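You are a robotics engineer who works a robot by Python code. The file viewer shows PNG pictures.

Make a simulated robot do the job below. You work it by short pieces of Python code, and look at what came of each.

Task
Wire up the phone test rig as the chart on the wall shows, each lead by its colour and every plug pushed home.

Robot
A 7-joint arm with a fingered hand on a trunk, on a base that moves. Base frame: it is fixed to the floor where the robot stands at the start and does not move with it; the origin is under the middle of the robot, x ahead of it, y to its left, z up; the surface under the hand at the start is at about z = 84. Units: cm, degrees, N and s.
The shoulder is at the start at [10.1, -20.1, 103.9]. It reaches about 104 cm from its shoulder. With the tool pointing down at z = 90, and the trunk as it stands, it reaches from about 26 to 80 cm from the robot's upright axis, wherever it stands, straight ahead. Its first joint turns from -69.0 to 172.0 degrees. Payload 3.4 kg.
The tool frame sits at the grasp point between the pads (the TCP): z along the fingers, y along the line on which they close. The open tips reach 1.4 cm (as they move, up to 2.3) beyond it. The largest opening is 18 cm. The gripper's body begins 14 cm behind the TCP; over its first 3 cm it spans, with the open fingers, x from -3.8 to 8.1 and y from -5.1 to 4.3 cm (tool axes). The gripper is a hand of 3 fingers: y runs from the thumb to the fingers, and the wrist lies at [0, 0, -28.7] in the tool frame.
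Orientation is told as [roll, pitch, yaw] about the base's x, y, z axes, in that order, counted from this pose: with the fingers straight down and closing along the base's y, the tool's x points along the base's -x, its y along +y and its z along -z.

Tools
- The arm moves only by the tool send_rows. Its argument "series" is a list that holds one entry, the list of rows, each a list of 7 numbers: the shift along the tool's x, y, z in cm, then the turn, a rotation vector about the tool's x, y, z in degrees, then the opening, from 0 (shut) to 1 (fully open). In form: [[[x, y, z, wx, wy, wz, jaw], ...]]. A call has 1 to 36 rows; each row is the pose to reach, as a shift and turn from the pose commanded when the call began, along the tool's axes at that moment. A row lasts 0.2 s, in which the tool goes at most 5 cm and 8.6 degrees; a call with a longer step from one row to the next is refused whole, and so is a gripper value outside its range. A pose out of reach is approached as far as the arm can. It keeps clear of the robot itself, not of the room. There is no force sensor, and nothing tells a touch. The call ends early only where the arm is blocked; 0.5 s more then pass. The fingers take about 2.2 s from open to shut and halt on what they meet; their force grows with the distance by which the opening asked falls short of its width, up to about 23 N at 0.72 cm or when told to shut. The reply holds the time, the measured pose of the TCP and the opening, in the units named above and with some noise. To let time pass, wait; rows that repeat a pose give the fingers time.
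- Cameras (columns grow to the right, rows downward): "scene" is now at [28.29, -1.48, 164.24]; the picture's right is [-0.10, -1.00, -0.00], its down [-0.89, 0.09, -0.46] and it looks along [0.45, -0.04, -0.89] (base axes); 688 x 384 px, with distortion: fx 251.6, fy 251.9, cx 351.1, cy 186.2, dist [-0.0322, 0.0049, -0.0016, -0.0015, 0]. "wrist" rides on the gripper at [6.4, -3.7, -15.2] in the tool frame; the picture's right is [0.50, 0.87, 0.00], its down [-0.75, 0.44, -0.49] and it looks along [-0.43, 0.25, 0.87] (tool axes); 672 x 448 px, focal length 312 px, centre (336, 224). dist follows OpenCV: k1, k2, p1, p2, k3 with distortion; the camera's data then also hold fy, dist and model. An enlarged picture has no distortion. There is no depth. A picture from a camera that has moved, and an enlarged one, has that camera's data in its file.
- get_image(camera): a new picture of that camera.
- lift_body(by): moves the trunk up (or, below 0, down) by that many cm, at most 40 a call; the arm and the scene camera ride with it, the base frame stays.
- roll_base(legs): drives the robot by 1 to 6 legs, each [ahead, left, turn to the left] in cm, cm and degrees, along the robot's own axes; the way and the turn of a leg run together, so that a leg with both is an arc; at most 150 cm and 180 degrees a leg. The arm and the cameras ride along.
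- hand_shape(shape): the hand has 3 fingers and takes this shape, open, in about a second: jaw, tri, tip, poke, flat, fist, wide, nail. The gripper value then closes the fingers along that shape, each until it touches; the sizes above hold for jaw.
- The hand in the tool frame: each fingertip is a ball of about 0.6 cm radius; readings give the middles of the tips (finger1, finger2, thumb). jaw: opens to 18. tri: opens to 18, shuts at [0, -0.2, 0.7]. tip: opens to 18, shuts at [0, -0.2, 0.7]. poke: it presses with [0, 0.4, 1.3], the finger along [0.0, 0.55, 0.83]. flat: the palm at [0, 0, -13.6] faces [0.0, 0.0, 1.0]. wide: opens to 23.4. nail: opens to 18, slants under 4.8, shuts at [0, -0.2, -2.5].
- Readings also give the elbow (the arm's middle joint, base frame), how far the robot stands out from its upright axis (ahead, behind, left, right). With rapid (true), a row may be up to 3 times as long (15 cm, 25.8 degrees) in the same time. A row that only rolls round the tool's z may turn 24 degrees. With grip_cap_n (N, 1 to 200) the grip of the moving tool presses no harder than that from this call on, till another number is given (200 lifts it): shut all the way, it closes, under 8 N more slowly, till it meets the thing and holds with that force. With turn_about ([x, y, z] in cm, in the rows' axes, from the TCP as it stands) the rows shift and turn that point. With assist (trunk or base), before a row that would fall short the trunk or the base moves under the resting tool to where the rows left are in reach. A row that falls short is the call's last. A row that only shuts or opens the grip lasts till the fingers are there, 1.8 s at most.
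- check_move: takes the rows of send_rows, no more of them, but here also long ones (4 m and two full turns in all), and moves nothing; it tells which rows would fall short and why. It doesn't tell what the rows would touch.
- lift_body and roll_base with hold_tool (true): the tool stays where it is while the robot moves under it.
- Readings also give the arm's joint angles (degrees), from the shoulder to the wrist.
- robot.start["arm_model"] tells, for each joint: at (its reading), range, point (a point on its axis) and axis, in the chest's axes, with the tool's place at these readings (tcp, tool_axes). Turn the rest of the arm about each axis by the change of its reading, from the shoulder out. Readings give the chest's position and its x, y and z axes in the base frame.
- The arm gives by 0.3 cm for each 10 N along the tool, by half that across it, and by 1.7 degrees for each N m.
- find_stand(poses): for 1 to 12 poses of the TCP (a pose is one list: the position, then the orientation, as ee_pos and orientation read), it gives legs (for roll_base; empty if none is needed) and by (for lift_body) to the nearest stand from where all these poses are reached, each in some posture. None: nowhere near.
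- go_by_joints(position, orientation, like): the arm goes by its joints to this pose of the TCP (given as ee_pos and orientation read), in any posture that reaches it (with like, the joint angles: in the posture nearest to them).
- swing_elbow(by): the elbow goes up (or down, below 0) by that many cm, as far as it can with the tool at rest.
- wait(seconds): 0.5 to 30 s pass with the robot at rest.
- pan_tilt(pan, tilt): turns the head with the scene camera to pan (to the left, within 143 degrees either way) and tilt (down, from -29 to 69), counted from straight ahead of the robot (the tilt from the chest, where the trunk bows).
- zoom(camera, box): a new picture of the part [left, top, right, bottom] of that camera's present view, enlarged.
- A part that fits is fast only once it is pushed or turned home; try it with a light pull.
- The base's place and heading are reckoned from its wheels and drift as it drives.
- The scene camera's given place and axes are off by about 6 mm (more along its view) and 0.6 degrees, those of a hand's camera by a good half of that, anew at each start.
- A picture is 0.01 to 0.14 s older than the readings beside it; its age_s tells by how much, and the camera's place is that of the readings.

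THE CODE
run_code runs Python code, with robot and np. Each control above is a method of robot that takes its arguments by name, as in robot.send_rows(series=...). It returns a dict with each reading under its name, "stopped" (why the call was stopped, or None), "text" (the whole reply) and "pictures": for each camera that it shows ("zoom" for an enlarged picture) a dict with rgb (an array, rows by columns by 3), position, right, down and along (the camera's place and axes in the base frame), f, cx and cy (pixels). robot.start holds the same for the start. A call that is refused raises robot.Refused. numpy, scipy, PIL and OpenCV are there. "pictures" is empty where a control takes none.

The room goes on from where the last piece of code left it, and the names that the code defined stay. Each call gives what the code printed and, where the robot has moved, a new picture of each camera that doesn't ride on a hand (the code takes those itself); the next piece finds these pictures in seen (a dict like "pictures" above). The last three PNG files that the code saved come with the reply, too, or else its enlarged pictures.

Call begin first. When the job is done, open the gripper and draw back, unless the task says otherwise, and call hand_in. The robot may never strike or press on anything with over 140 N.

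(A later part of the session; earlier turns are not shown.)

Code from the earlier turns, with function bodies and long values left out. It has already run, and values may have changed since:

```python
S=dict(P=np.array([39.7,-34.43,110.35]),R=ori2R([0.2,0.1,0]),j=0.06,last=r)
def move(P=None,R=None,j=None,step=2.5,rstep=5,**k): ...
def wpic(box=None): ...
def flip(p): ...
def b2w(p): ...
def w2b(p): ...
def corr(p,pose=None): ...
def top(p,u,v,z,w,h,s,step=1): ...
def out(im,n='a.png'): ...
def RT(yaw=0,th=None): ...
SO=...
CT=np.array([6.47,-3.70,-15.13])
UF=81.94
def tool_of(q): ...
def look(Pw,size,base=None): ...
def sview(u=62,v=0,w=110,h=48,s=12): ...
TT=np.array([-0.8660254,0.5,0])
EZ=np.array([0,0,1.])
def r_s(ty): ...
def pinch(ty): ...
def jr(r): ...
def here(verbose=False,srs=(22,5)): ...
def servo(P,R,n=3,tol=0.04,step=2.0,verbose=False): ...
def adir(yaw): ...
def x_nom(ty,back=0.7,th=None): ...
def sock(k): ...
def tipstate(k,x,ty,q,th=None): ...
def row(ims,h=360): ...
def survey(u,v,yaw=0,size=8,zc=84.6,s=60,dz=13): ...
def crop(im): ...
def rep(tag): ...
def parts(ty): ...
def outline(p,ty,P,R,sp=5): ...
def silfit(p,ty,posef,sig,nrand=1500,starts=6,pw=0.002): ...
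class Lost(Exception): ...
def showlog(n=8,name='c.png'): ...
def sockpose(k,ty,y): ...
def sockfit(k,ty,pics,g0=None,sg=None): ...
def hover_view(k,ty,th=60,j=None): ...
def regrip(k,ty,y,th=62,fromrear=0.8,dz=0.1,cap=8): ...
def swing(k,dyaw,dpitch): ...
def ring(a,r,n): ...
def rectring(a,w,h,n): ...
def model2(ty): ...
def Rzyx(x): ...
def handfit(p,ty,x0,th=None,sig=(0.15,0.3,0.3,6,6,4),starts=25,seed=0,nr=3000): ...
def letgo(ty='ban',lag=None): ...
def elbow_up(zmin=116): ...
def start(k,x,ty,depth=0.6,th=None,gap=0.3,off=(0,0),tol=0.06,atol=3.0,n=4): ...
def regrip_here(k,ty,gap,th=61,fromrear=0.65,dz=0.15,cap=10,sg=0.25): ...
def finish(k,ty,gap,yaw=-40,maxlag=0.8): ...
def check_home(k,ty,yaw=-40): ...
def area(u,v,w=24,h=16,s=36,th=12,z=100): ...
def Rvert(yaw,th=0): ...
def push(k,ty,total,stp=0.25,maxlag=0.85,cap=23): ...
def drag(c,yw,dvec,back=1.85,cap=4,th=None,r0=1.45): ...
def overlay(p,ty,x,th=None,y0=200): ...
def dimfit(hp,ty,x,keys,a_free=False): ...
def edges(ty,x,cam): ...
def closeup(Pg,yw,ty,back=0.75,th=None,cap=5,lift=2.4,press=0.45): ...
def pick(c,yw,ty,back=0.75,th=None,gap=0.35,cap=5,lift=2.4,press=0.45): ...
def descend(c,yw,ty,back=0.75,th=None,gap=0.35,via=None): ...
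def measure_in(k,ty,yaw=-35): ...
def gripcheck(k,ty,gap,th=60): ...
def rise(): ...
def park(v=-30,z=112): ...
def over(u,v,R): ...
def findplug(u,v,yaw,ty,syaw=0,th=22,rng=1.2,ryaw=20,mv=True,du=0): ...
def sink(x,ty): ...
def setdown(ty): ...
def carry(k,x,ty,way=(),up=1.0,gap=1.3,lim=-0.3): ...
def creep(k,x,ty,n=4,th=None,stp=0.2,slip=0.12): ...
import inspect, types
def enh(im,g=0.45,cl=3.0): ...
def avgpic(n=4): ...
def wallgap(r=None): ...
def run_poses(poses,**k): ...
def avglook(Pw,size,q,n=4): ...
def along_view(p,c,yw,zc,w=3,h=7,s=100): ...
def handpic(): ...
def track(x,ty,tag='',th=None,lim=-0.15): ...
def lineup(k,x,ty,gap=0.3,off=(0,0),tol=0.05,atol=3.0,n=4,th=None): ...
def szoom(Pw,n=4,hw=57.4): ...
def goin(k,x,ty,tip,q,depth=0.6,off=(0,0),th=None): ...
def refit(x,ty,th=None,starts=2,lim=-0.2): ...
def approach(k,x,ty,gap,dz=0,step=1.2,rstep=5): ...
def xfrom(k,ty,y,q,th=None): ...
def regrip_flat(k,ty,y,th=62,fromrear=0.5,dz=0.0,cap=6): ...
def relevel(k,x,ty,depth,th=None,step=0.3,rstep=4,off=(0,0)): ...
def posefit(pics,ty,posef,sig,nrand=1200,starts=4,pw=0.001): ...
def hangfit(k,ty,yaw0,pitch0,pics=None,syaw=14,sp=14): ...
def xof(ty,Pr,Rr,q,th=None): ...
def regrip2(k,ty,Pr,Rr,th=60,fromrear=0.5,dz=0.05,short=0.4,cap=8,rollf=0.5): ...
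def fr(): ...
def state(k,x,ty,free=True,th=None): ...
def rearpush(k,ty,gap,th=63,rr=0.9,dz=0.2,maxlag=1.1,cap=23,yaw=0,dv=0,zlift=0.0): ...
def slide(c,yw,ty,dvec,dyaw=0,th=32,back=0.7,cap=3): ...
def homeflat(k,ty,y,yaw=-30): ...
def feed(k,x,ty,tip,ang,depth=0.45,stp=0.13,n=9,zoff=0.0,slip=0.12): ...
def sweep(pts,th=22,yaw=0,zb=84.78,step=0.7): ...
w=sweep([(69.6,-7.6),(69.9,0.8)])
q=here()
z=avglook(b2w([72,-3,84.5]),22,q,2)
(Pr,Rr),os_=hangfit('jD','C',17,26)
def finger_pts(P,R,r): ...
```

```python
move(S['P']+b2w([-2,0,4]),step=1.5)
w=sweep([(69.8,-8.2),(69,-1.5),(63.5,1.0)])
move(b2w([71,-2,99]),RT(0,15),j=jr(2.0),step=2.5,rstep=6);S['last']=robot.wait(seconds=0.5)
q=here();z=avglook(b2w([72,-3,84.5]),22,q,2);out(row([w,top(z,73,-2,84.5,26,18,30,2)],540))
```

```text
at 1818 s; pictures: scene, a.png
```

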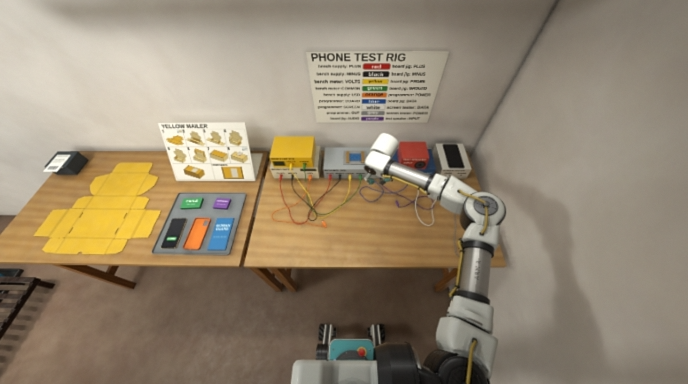

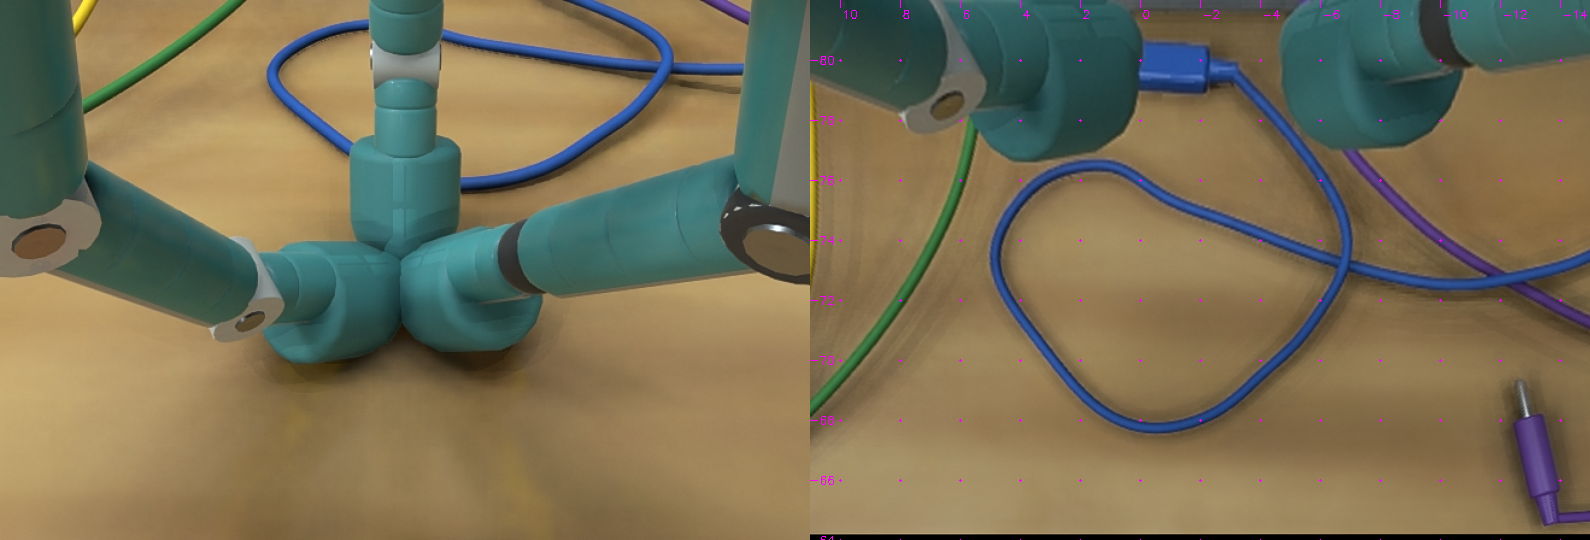

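```python
w=sweep([(70.3,-0.5),(62.5,-0.5)])
move(b2w([70,-2,100]),RT(0,12),j=jr(2.6),step=2.5,rstep=6);S['last']=robot.wait(seconds=0.5)
q=here();z=avglook(b2w([70,-3,84.5]),26,q,2);out(row([w,top(z,71,-3,84.5,28,20,28,2)],560))
```

```text
at 1830 s; pictures: scene, a.png
```

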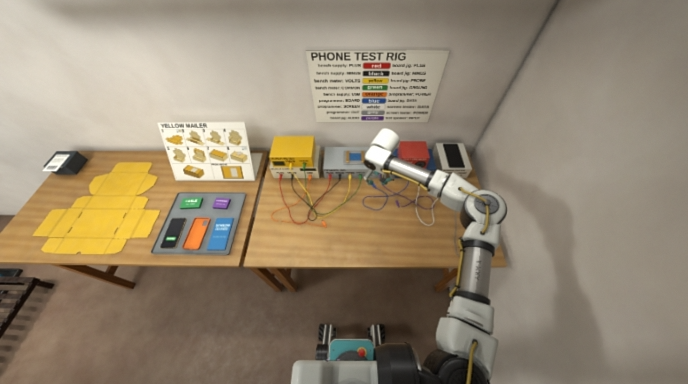

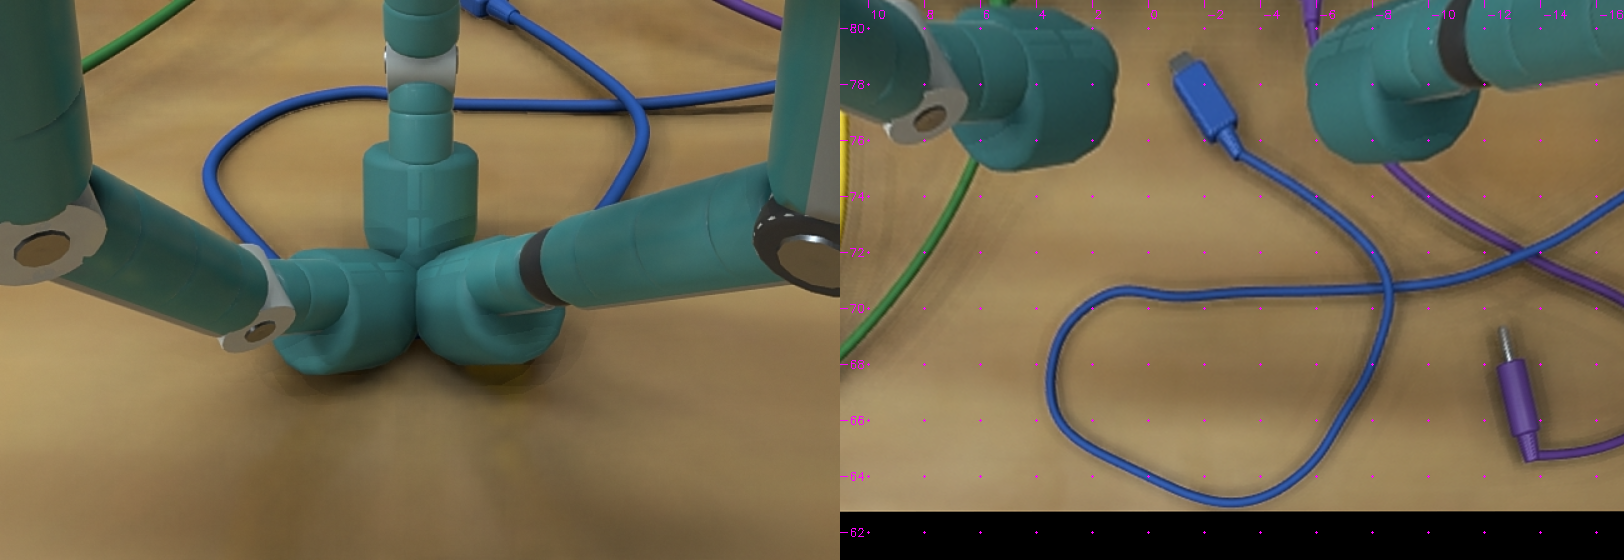

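```python
c,yw,o=findplug(77.5,-2.0,32,'C',mv=False,rng=0.6,ryaw=8)
hy=15;cc=c-0.7*np.array([np.cos(np.radians(yw)),np.sin(np.radians(yw))])+0.7*np.array([np.cos(np.radians(hy)),np.sin(np.radians(hy))])
Pg,Rg=descend(cc,hy,'C',back=0.7,gap=0.45);hp=handpic()
move(S['P']-[0,0,0.45],step=0.5);move(j=jr(r_s('C')-0.1),grip_cap_n=2);S['last']=robot.wait(seconds=0.8);hp2=handpic();print(fr())
out(row([hp['rgb'][:,130:540],hp2['rgb'][:,130:540]],448))
```

```text
plug [77.42 -2.07] 32.4 -0.423
[1.31 1.05 1.29]
at 1839 s; pictures: scene, a.png
```

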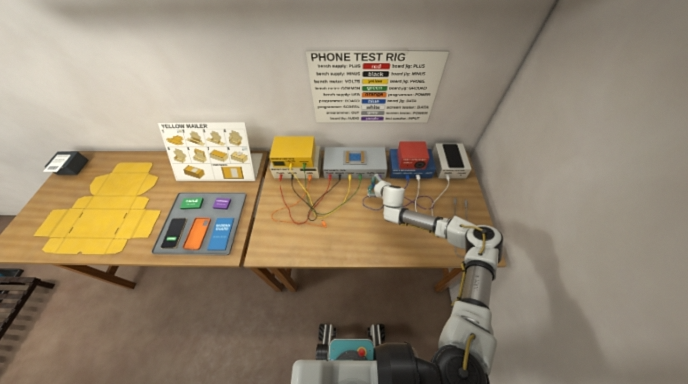

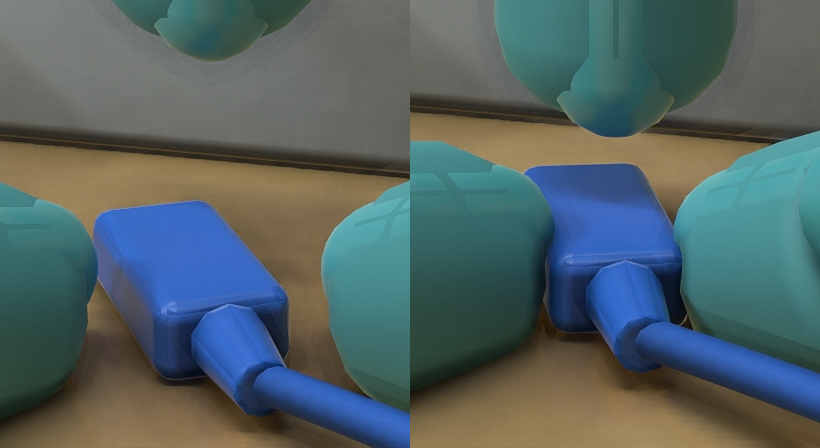

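```python
move(S['P']-[0,0,0.45],step=0.3);move(j=0,grip_cap_n=4);S['last']=robot.wait(seconds=0.7);handpic()
move(S['P']+[0,0,1.2],step=0.4);move(S['P']+[0,0,0.6],step=0.6);S['last']=robot.wait(seconds=0.5)
x0=x_nom('C',0.7);x0[0]+=0.15;x0[2]-=0.1;x0[3]=3;hp=handpic();x,res=handfit(hp,'C',x0,sig=(1e-4,0.2,0.2,8,6,4),starts=4,nr=1200);print(x,res[0][0],sink(x,'C'),fr());o1=overlay(hp,'C',x)
assert res[0][0]<-0.22
zc=w2b(S['P'])[2];move(b2w([69.6,-1.0,zc]),RT(0),step=1.2,rstep=5);x=track(x,'C')
q=here();z=look(b2w([70.5,-1,84.2]),9,q);Pt,Rt=tool_of(q);print('pinch',w2b(Pt+Rt@pinch('C')))
out(row([o1,flip(z)['rgb'],top(z,71,-1,84.18,10,8,55,1)],448))
```

```text
[-0.46 -0.06 -1.39  8.77 -1.82 -0.52] -0.3637654828352833 -0.40516424517135796 [1.2  0.62 1.25]
 1845.4 [-0.05 -1.39  7.61 -1.78 -1.13] -0.369 sink -0.41 1.33
pinch [69.71 -1.38 86.06]
at 1845 s; pictures: scene, a.png
```

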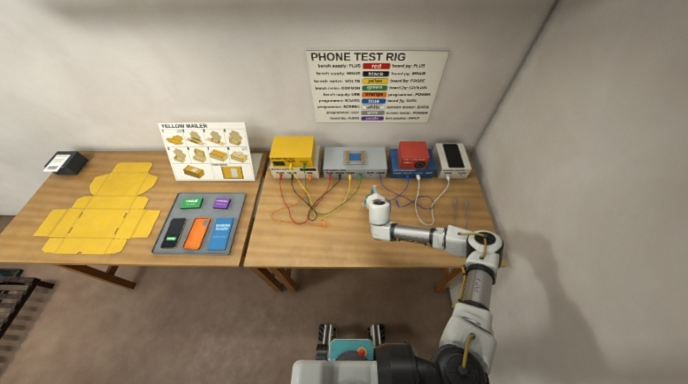

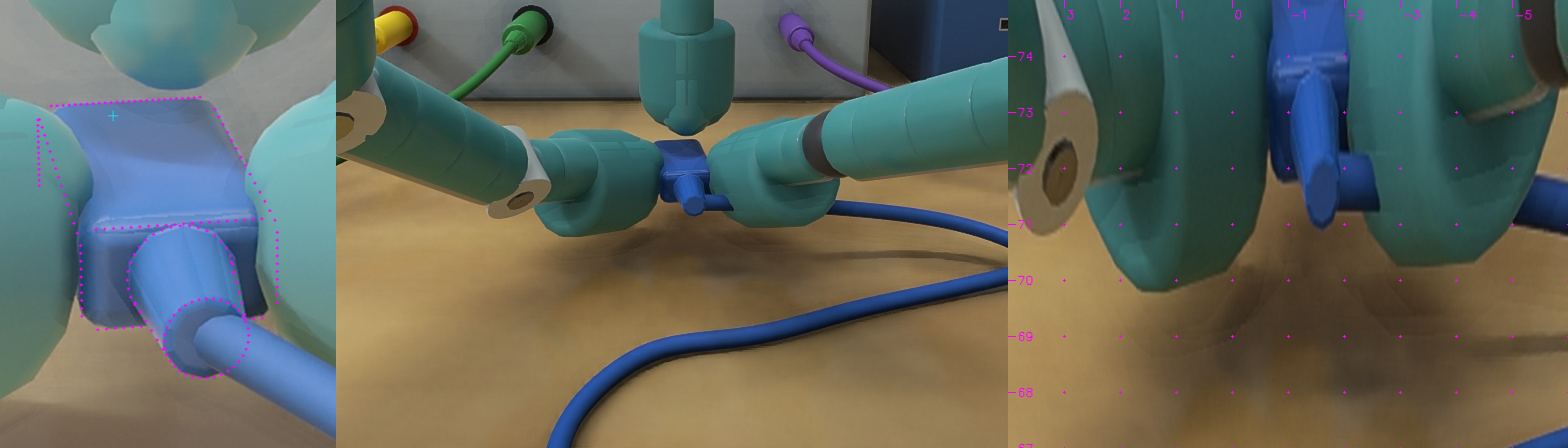

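```python
q=here();w=look(b2w([66,-4,84.2]),30,q);out(row([sview(u=64,v=-8,w=44,h=36,s=15),top(q,70,-4,84.18,30,18,30,2)],540));print(S['last']['clock'])
```

```text
1845.4
at 1845 s; pictures: a.png
```

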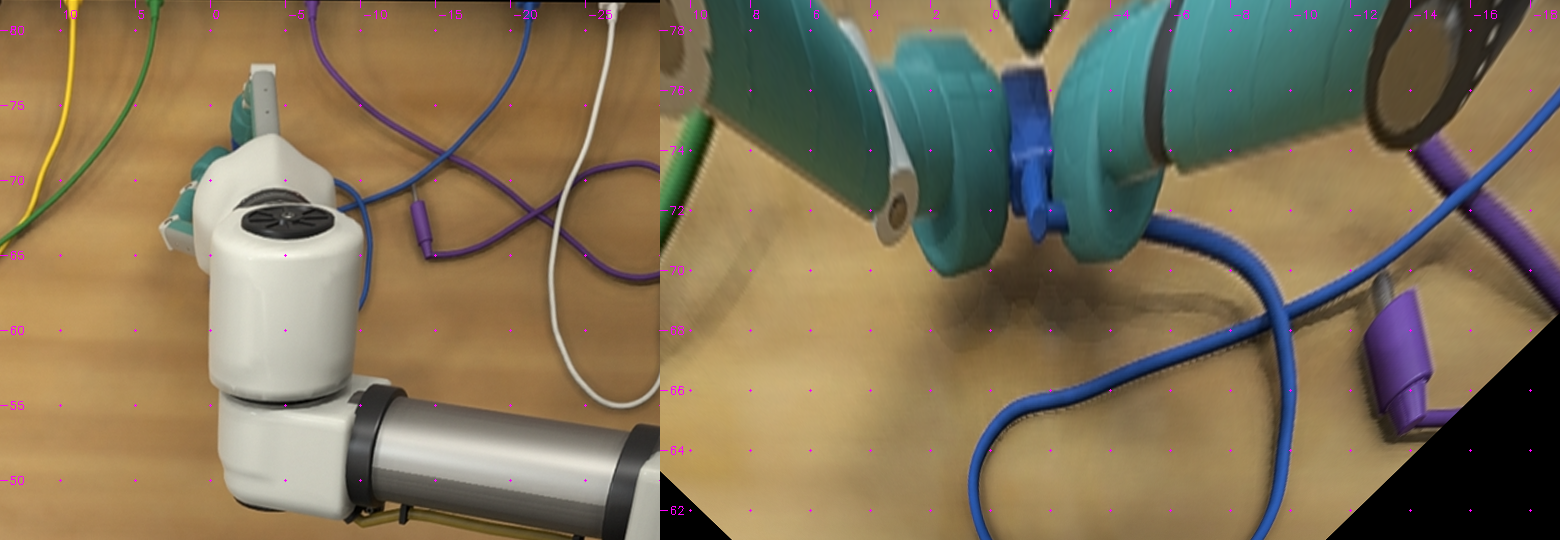

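```python
move(b2w([64.3,-4.2,zc-0.3]),RT(10),step=1.2,rstep=5);x=track(x,'C')
q=here();z=look(b2w([65,-4.5,84.2]),9,q);Pt,Rt=tool_of(q);print('pinch',w2b(Pt+Rt@pinch('C')))
out(row([flip(z)['rgb'],top(q,66,-5,84.18,16,10,50,1)],500))
```

```text
1847.1 [ 0.01 -1.27 -3.1  -3.83  2.42] -0.228 sink -0.31 1.29
pinch [64.4  -4.59 85.6 ]
at 1847 s; pictures: scene, a.png
```

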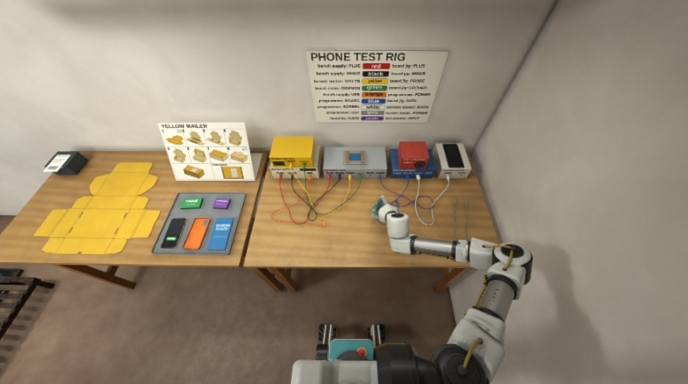

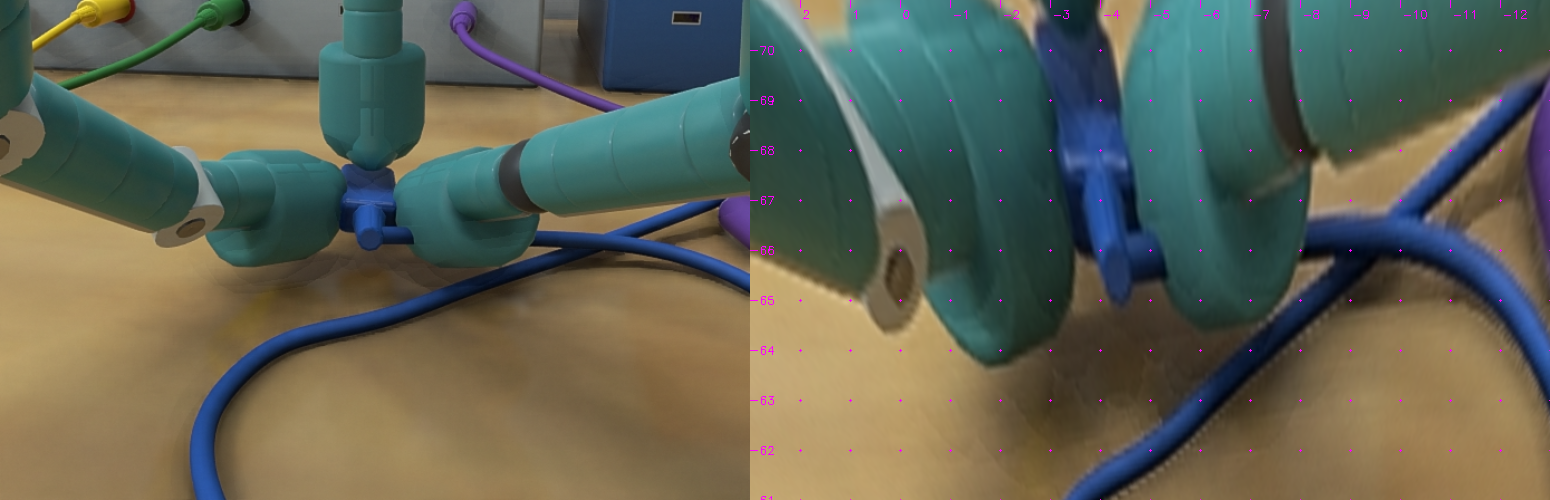

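```python
move(b2w([66,0.5,zc]),RT(28),step=1.3,rstep=5);move(b2w([68.0,6.3,zc]),RT(45),step=1.3,rstep=5);print(S['ok'],S['last']['joint angles'],wallgap())
hp=handpic();x,res=handfit(hp,'C',x,sig=(1e-4,0.2,0.2,8,6,4),starts=4,nr=800);print(x,res[0][0],sink(x,'C'),fr())
q=here();z=look(b2w([70,8.5,84.2]),9,q);Pt,Rt=tool_of(q);print('pinch',w2b(Pt+Rt@pinch('C')),q.get('n'))
out(row([flip(z)['rgb'],top(q,71,8,84.18,14,12,45,1)],540))
```

```text
True [85.7, 37.4, -120.7, 95.6, 37.2, -17.8, -5.5] 20.937544527449816
[-0.46  0.11 -1.26  1.41 -1.78  4.85] -0.30208802877884805 -0.2715203215331208 [1.22 0.54 1.24]
pinch [68.08  5.87 85.9 ] 81
at 1850 s; pictures: scene, a.png
```

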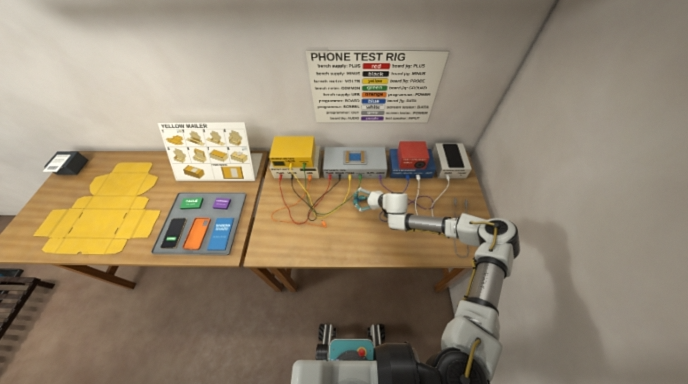

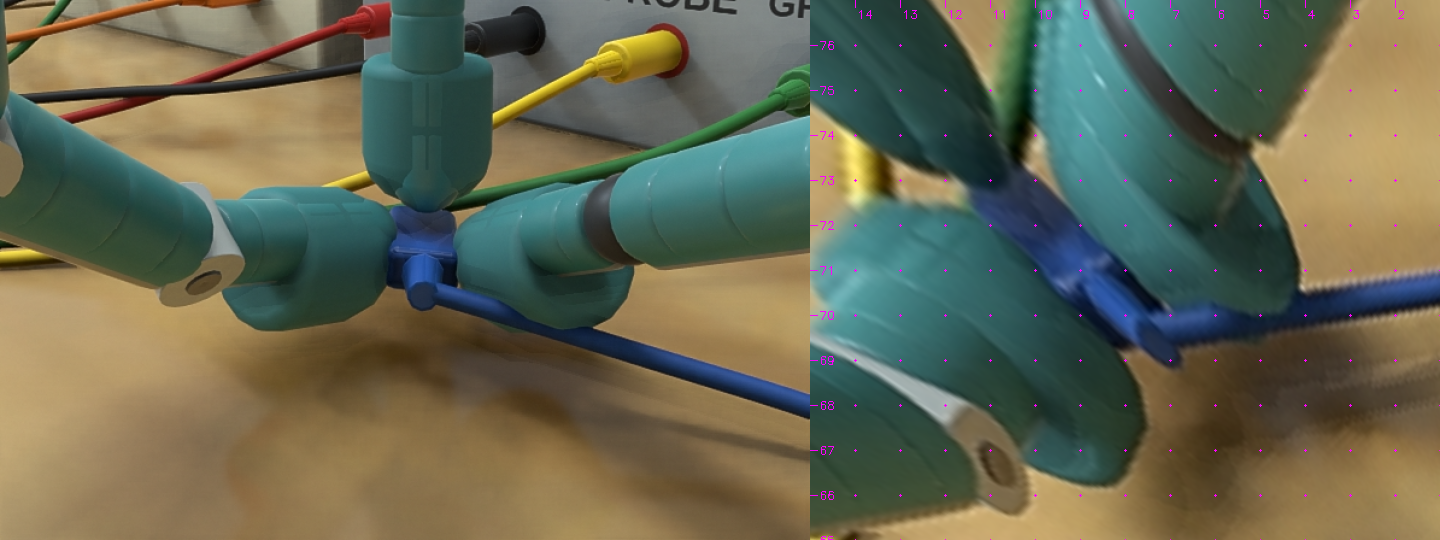

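```python
move(S['P']+[0,0,0.9],step=0.9);move(S['P']+2.35*adir(45),step=1.0)
q=here();Pt,Rt=tool_of(q);pz=(Pt+Rt@pinch('C'))[2];w1=flip(corr(wpic([236,130,436,263])))['rgb']
move(S['P']-[0,0,pz-85.1],step=0.6);w2=flip(corr(wpic([236,130,436,263])))['rgb'];handpic()
q=here();Pt,Rt=tool_of(q);print('pinch',w2b(Pt+Rt@pinch('C')))
out(row([w1,w2],448))
```

```text
pinch [69.87  7.64 85.13]
at 1853 s; pictures: scene, a.png
```

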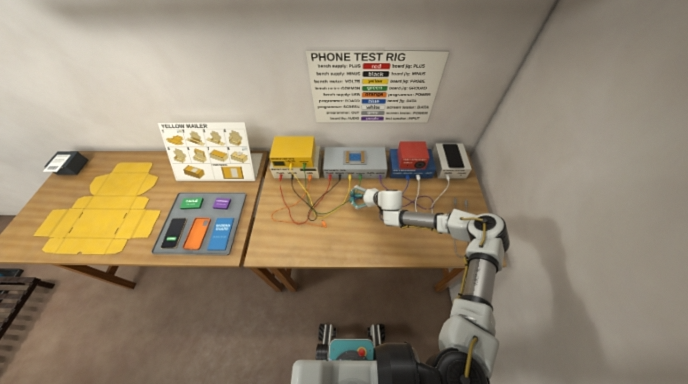

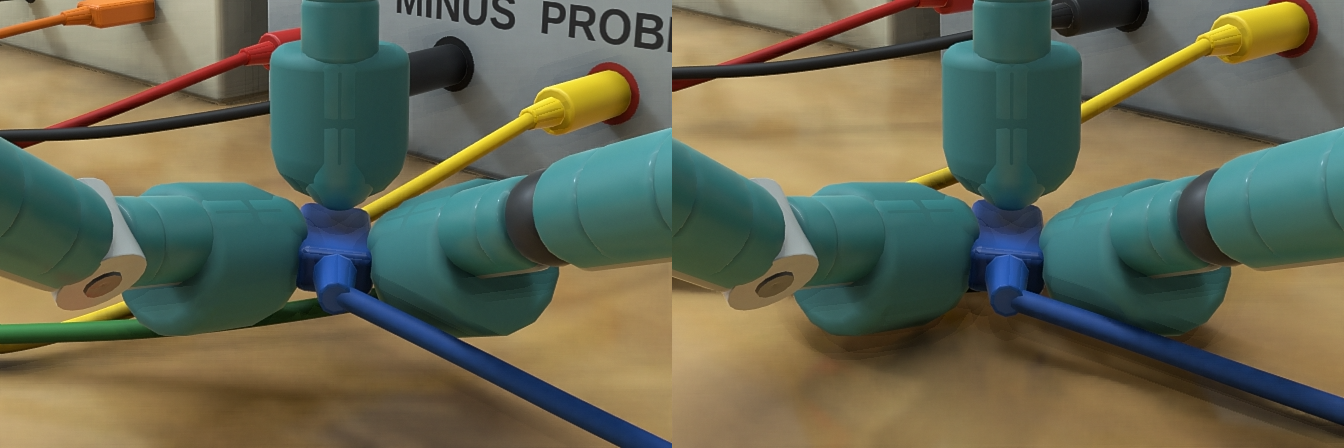

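```python
ims=[]
for dz in (0.35,0.3,0.25):
    move(S['P']-[0,0,dz],step=0.35);hp=handpic();x,res=handfit(hp,'C',x,sig=(1e-4,0.2,0.2,6,9,4),starts=3,nr=700);q=here();Pt,Rt=tool_of(q)
    print('pinch',w2b(Pt+Rt@pinch('C')),x,round(res[0][0],2),'sink',round(sink(x,'C'),2),fr());ims.append(overlay(hp,'C',x))
out(row(ims+[flip(corr(wpic([186,100,486,300])))['rgb']],448))
```

```text
pinch [69.85  7.68 84.8 ] [-0.46  0.1  -1.26  0.66  3.75  4.25] -0.32 sink -0.22 [1.22 0.54 1.24]
pinch [69.86  7.65 84.59] [-0.46  0.13 -1.22  0.31  8.47  4.11] -0.33 sink -0.13 [1.27 0.54 1.24]
pinch [69.88  7.63 84.55] [-0.46  0.16 -1.19  0.34  6.51  2.9 ] -0.31 sink -0.12 [1.27 0.52 1.15]
at 1855 s; pictures: scene, a.png
```

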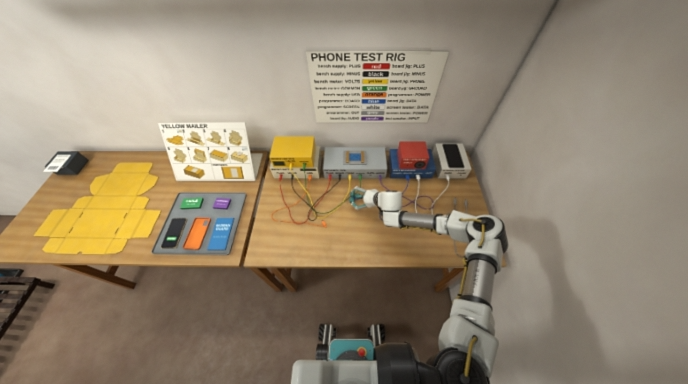

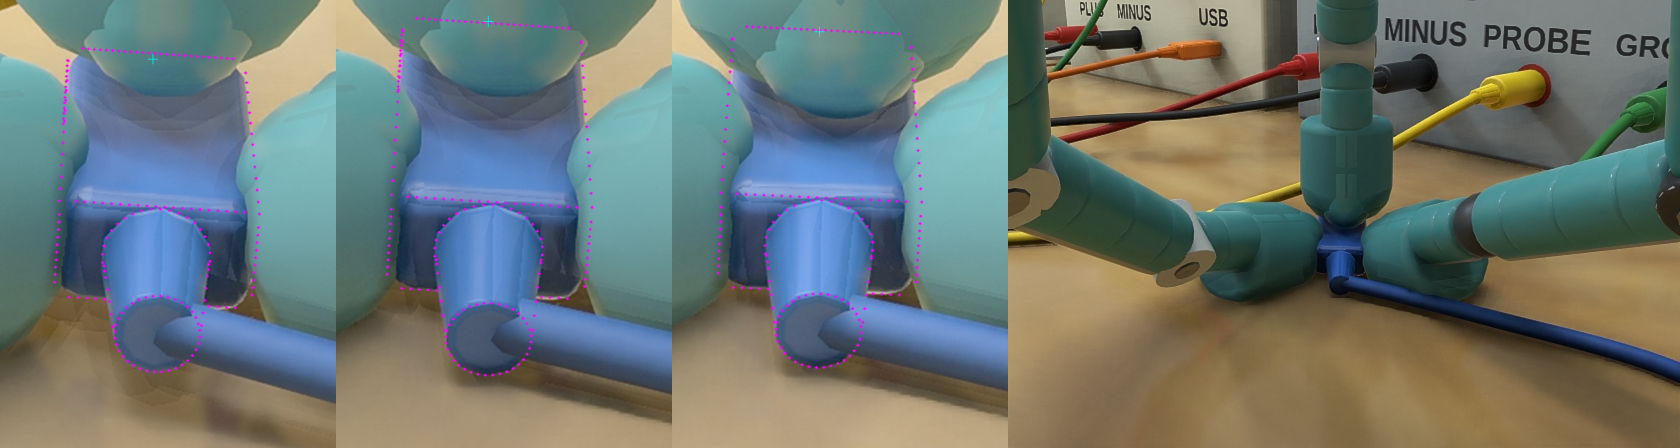

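```python
move(j=jr(1.04),grip_cap_n=8);S['last']=robot.wait(seconds=0.5)
move(S['P']+[0,0,1.4],step=0.5);move(S['P']+[0,0,1.6]-1.0*adir(45),step=1.0);x=track(x,'C');print(fr())
move(b2w([73,-0.3,88.7]),RT(0),step=1.3,rstep=6);x=track(x,'C');move(b2w([76.5,-0.4,88.6]),step=1.3)
approach('jD',x,'C',0.5)
x,hp,tip,q=lineup('jD',x,'C',gap=0.3,n=2,atol=2.0,tol=0.05);o1=overlay(hp,'C',x);print(fr(),sink(x,'C'))
out(o1);showlog(5)
```

```text
1858.4 [ 0.07 -1.25  1.32  3.68  4.52] -0.281 sink -0.21 1.18
[1.22 0.45 1.23]
 1860.5 [ 0.08 -1.26  0.4   2.41  4.91] -0.274 sink -0.24 1.15
al 1862.6 [-0.49  0.06 -0.07] [ 0.63 -0.44 -1.09] [ 0.08 -1.27  0.8   1.81  3.48] -0.25
al 1863.3 [-0.24 -0.07 -0.11] [ 0.06 -1.29 -1.79] [ 0.09 -1.26  0.33  0.94  2.83] -0.26
al 1864.1 [-0.32  0.05  0.05] [0.21 0.67 0.25] [ 0.09 -1.26  0.41  1.89  3.29] -0.25
[1.22 0.45 1.23] -0.23467637427466603
at 1864 s; pictures: scene, a.png, c.png
```

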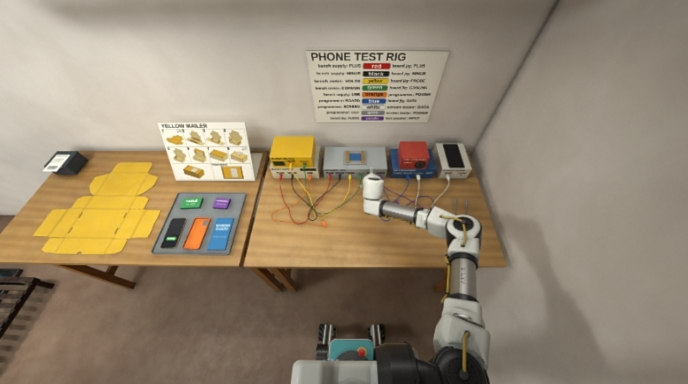

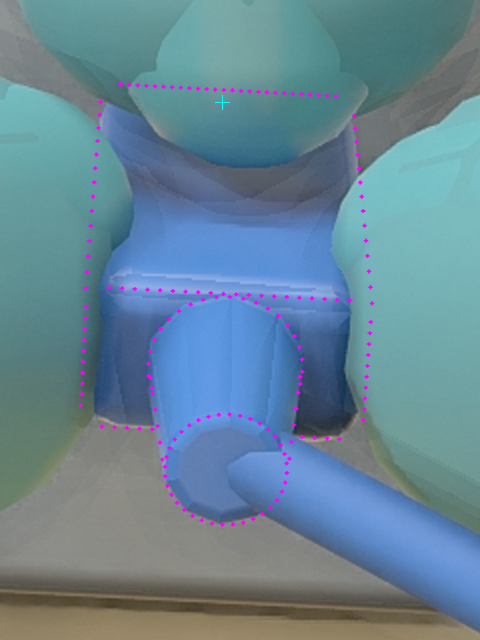

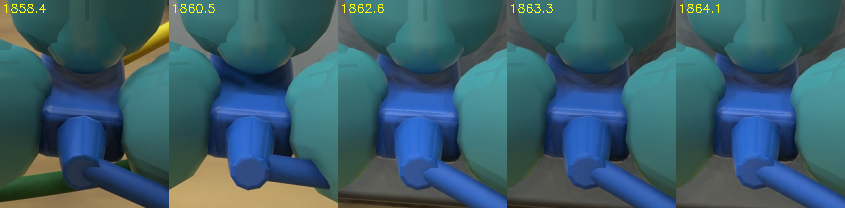

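```python
x,tip,ang,ims=feed('jD',x,'C',tip,np.zeros(3),depth=0.4,n=7,slip=0.25);out(row(ims[-4:],500))
```

```text
1864.7 tip [-0.25 -0.04 -0.04] ang [ 0.02 -0.41  0.37] x [ 0.09 -1.27  0.26  0.8   3.39] -0.26 lag 0.0 [1.22 0.45 1.23] False
1865.2 tip [-0.13 -0.05  0.  ] ang [ 0.08  0.15 -0.43] x [ 0.09 -1.27  0.27  1.34  2.6 ] -0.25 lag 0.02 [1.22 0.45 1.23] False
1865.7 tip [-0.07 -0.05  0.04] ang [-2.96  0.66  0.02] x [ 0.14 -1.27 -2.79  1.72  3.11] -0.24 lag 0.07 [1.3  0.45 1.23] True
1866.5 tip [0.11 0.04 0.04] ang [-0.47 -0.51 -2.05] x [ 0.14 -1.26 -0.28  0.73  0.96] -0.23 lag 0.06 [1.23 0.25 1.06] True
1867.1 tip [ 0.18  0.01 -0.02] ang [-2.13 -2.69 -1.9 ] x [ 0.18 -1.22 -1.87 -1.57  1.11] -0.23 lag 0.14 [1.07 0.13 1.06] True
1867.7 tip [ 0.3  -0.02 -0.03] ang [-1.84 -0.28 -2.96] x [ 0.16 -1.28 -1.73  0.93  0.  ] -0.25 lag 0.18 [1.21 0.07 1.06] True
1868.2 tip [ 0.35 -0.02  0.04] ang [-0.63  3.28 -3.49] x [ 0.14 -1.38 -0.74  4.56 -0.56] -0.25 lag 0.28 [1.21 0.08 1.06] True
at 1868 s; pictures: scene, a.png
```

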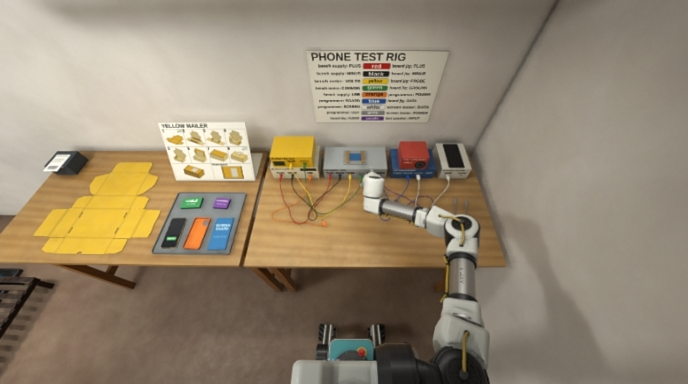

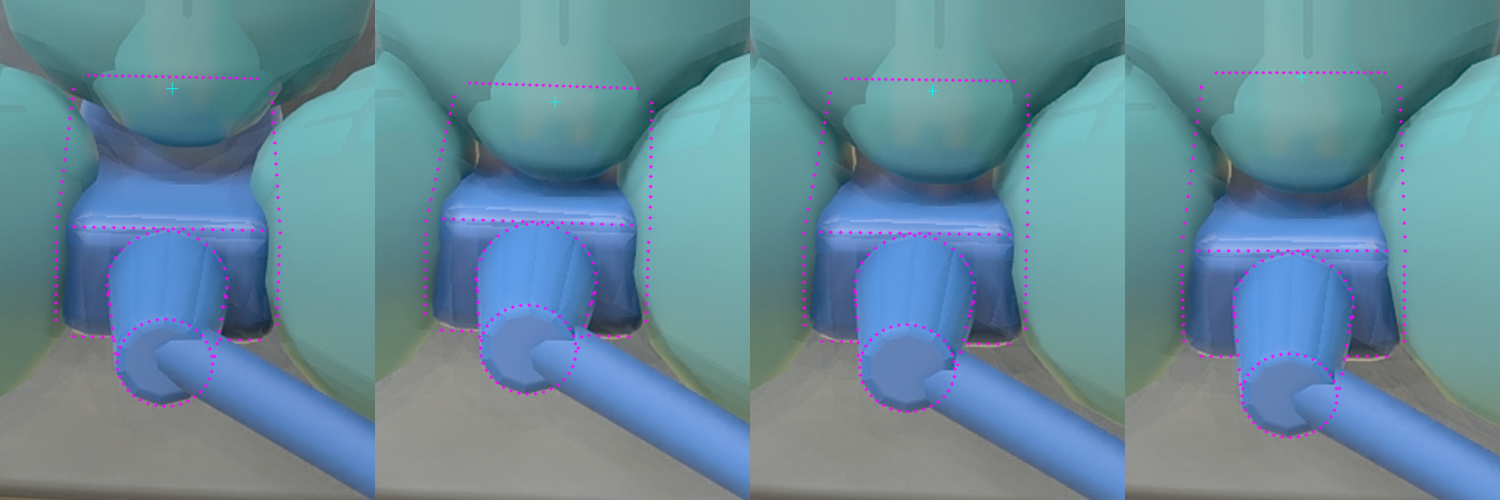

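```python
ims=[]
for i in range(3):
    move(S['P']+b2w([0.15,np.clip(np.radians(ang[0])*2.0,-.1,.1),np.clip(np.radians(ang[1])*2.2+0.02,-.12,.14)]));x,tip,ang,o2=state('jD',x,'C',False);ims.append(o2)
    if w2b(S['P']-tool_of(here())[0])[0]>0.45 or tip[0]>0.7 or fr()[[0,2]].mean()<1.0: break
out(row(ims,500))
```

```text
1869.0 tip [ 0.5  -0.08 -0.01] ang [-1.26  0.18 -2.63] x [-0.46  0.14 -1.43 -1.23  1.49  0.27] -0.25 cmd-true [ 0.18  0.18 -0.11] [1.25 0.08 1.06]
1869.9 tip [ 0.92 -0.33  0.07] ang [-5.1   4.76 -1.09] x [-0.46  0.21 -1.56 -5.29  5.82  1.93] -0.15 cmd-true [-0.12  0.23 -0.03] [1.04 0.15 0.96]
at 1870 s; pictures: scene, a.png
```

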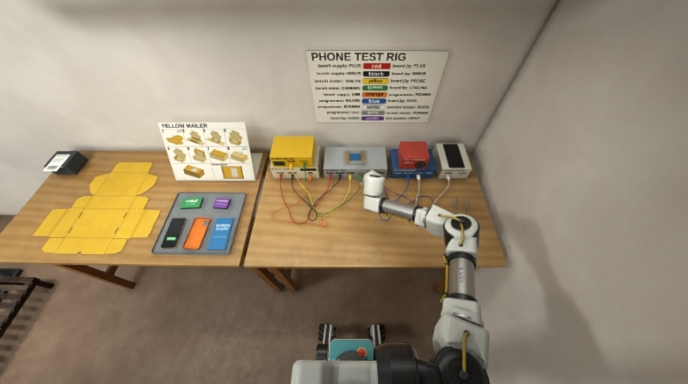

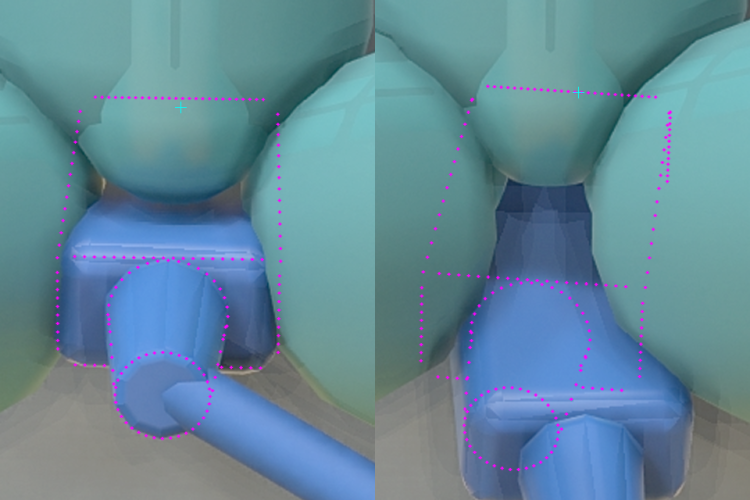

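```python
move(S['P']+b2w([-0.3,0,0.5]),j=jr(r_s('C')+0.3),grip_cap_n=5,step=0.5);S['last']=robot.wait(seconds=0.5);hp=handpic()
move(S['P']+b2w([-0.5,0,1.5]),step=0.5);move(S['P']+b2w([-1,0,3]),step=1.2)
zz,im=inspect('jD',yaw=-20);out(row([enh(hp['rgb'][:,130:540],.7,1.5),enh(flip(zz)['rgb'],.7,1.5),im],448))
```

```text
at 1876 s; pictures: scene, a.png
```

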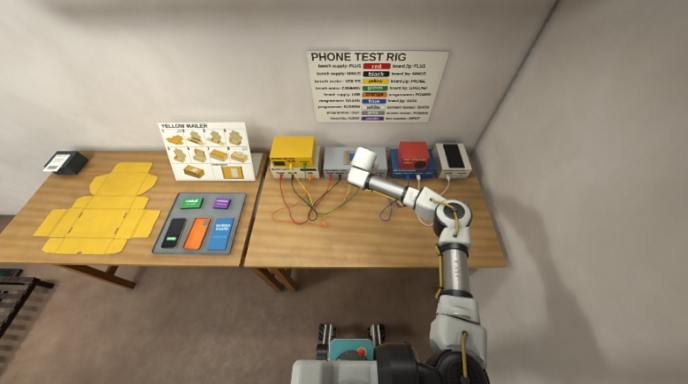

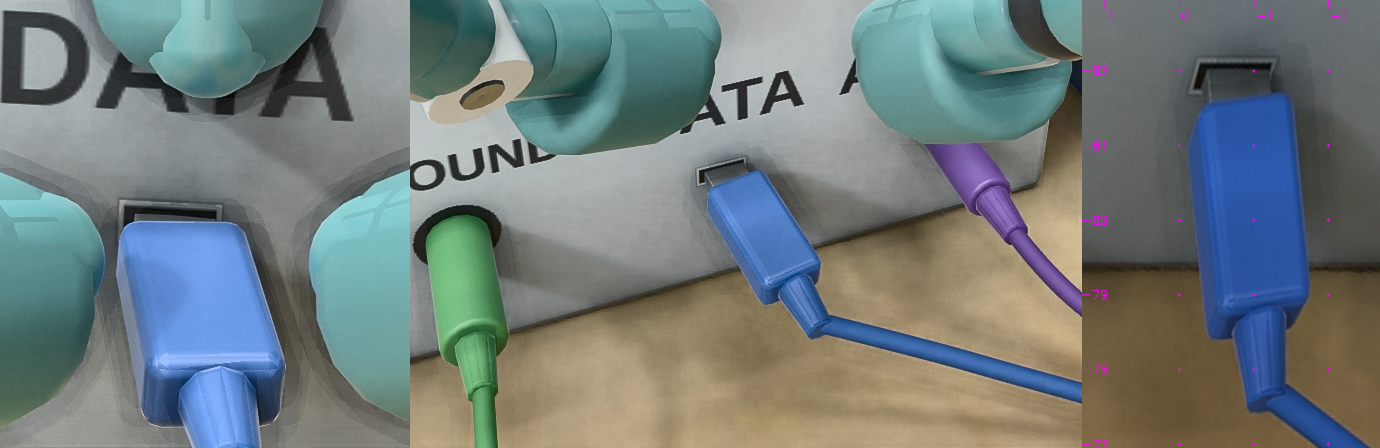

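```python
z2,q=hover_view('jD','C');y,os_=sockfit('jD','C',[flip(zz),z2])
Pr,Rr=sockpose('jD','C',y);rel=w2b(Pr+Rr@[-0.6,0,0]-sock('jD'));print(rel);out(row([enh(o,.7,1.5) for o in os_],448))
```

```text
in socket: gap,yaw,pitch [0.44 9.25 7.38] -0.392
[-3.57 -0.58 -0.47]
at 1880 s; pictures: scene, a.png
```

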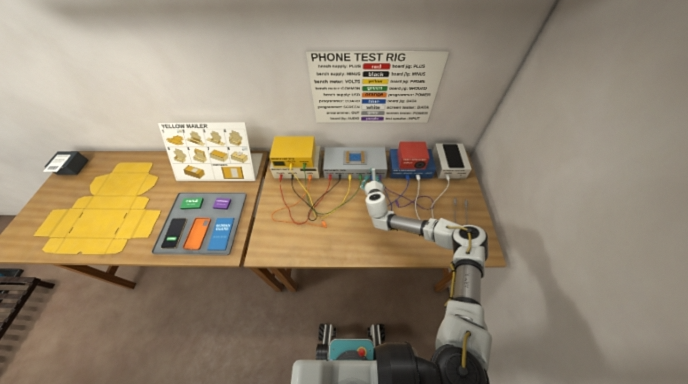

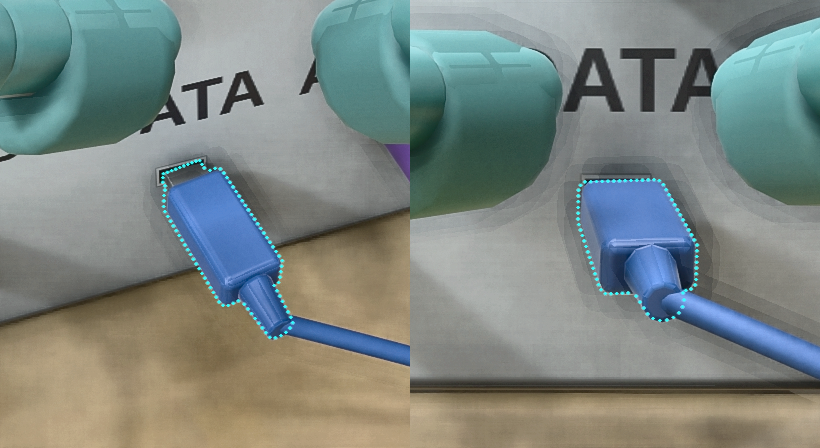

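```python
def sleeve(k,ty,y,th=62,rr=0.9,dz=0.17,cap=23):
    Pr,Rr=sockpose(k,ty,y);R=RT(0,th);pp=Pr+Rr@[-0.82,0,0]+[0,0,dz];P=pp-R@(0.7*EZ-0.5*rr*TT);rel=w2b(Pr+Rr@[-0.82,0,0]-sock(k))
    e=S['P']-tool_of(here())[0];move(P+e+[0,0,2],R,j=jr(1.55),step=1,rstep=7);servo(P+[0,0,2],R,n=1);move(S['P']-[0,0,2],step=0.6);servo(P,R,n=1);handpic()
    move(j=jr(rr),grip_cap_n=cap);S['last']=robot.wait(seconds=0.5);handpic()
    Pt=b2w([UF-y[0]-2.6-0.82+0.12,SO[k][0],SO[k][1]+dz+0.05])-R@(0.7*EZ-0.5*rr*TT)
    move(S['P']+Pt-tool_of(here())[0],step=0.25);q=here();hp=handpic();print('sleeve err',w2b(tool_of(q)[0]-Pt),fr());return Pt,hp
def shove(k,gap,Pt,maxlag=1.0,tot=None):
    q=here();P0=tool_of(q)[0];C0=S['P'].copy();L=[];tot=0.13+gap-w2b(P0-Pt)[0];d=np.zeros(3);dl=0;e=w2b(Pt-P0)
    for i in range(12):
        r=move(S['P']+b2w([0.22,np.clip(e[1]-d[1],-.06,.06),np.clip(e[2]-d[2],-.08,.08)]),step=0.3);q=here();d=w2b(tool_of(q)[0]-P0);lag=w2b(S['P']-C0)-d;handpic();L.append((float(round(d[0],2)),float(round(lag[0],2))))
        if lag[0]>maxlag or d[0]>tot+0.7 or (d[0]>tot+0.3 and lag[0]>0.6) or (d[0]>tot and lag[0]>0.8 and d[0]-dl<0.07) or not S['ok']: break
        dl=d[0]
    print('shove tot',round(tot,2),L,d[1:],fr())
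    move(S['P']-b2w([lag[0]*0.9,lag[1]*0.7,lag[2]*0.7]),step=0.4);move(j=jr(1.6));move(S['P']+b2w([-0.3,0,1.5]),step=0.5);move(S['P']+b2w([-1,0,3]),step=1.2)
Pt,hp=sleeve('jD','C',y);out(enh(hp['rgb'],.7,1.5));showlog(3)
```

```text
sleeve err [ 0.07 -0.05  0.03] [0.88 0.92 0.91]
at 1888 s; pictures: scene, a.png, c.png
```

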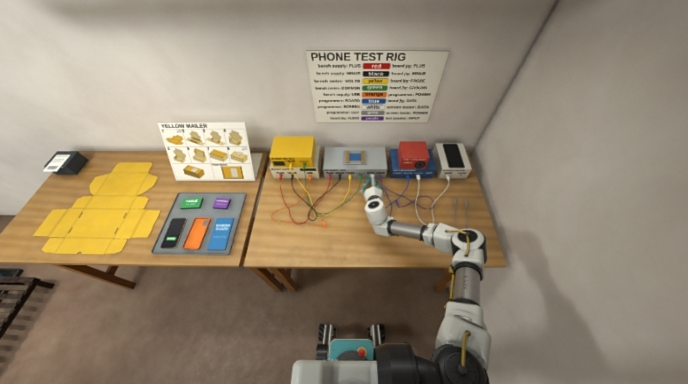

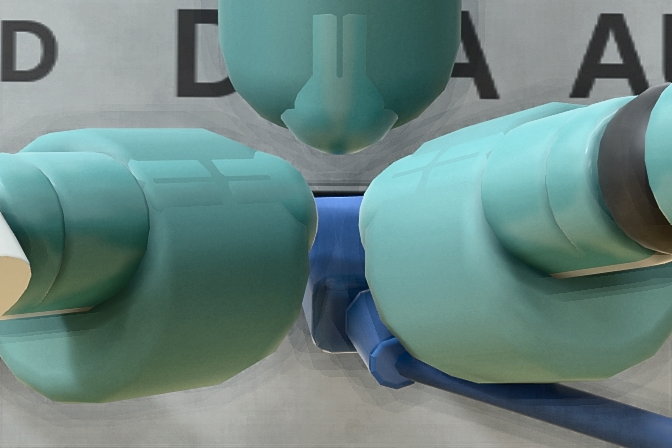

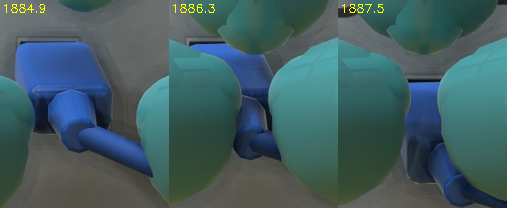

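```python
move(S['P']+b2w([-0.3,0,0.6]),step=0.5);move(j=jr(r_s('C')+0.45),grip_cap_n=5);move(S['P']+b2w([-1,0,3]),step=1.2)
y,os_=measure_in('jD','C',yaw=-20);out(row([enh(o,.7,1.5) for o in os_],448))
```

```text
in socket: gap,yaw,pitch [ 0.47  8.78 15.8 ] -0.401
at 1896 s; pictures: scene, a.png
```

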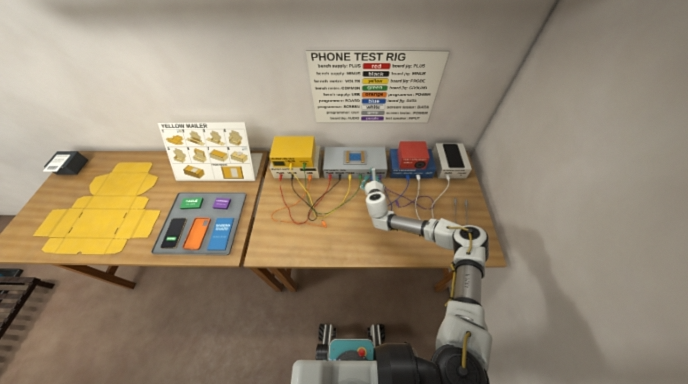

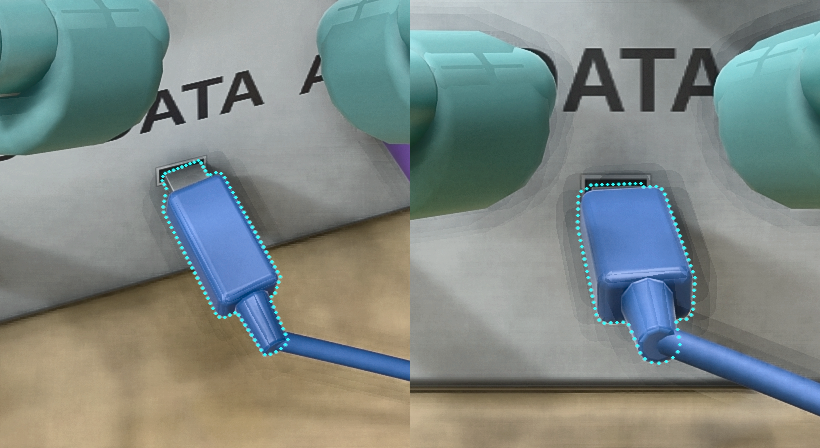

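```python
Pr,Rr=sockpose('jD','C',y);x,os_=regrip2('jD','C',Pr,Rr,th=62,fromrear=0.5,dz=0.0,short=0.42,cap=10)
q=here();tip,ang=tipstate('jD',x,'C',q)
relevel('jD',x,'C',0.15,rstep=4);x,tip,ang,o1=state('jD',x,'C',False)
out(row(os_+[o1],540))
```

```text
open [-0.52  0.09 -1.05 -0.91 -1.77 -2.96] [ 0.    0.    0.   -0.99 -0.44 -3.06] -0.48
held [-0.52  0.12 -0.95 -1.25 -3.95 -1.28] -0.28 sink 0.01 [ 0.14 -0.03  0.01] [ 7.41 13.2  -0.98] [1.26 0.38 1.12] 1.16
1904.8 tip [0.26 0.04 0.  ] ang [ 0.01 -0.72 -0.79] x [-0.52  0.08 -1.03 -1.46 -4.75 -1.84] -0.22 cmd-true [-0.09  0.4  -0.26] [1.19 0.27 1.07]
at 1905 s; pictures: scene, a.png
```

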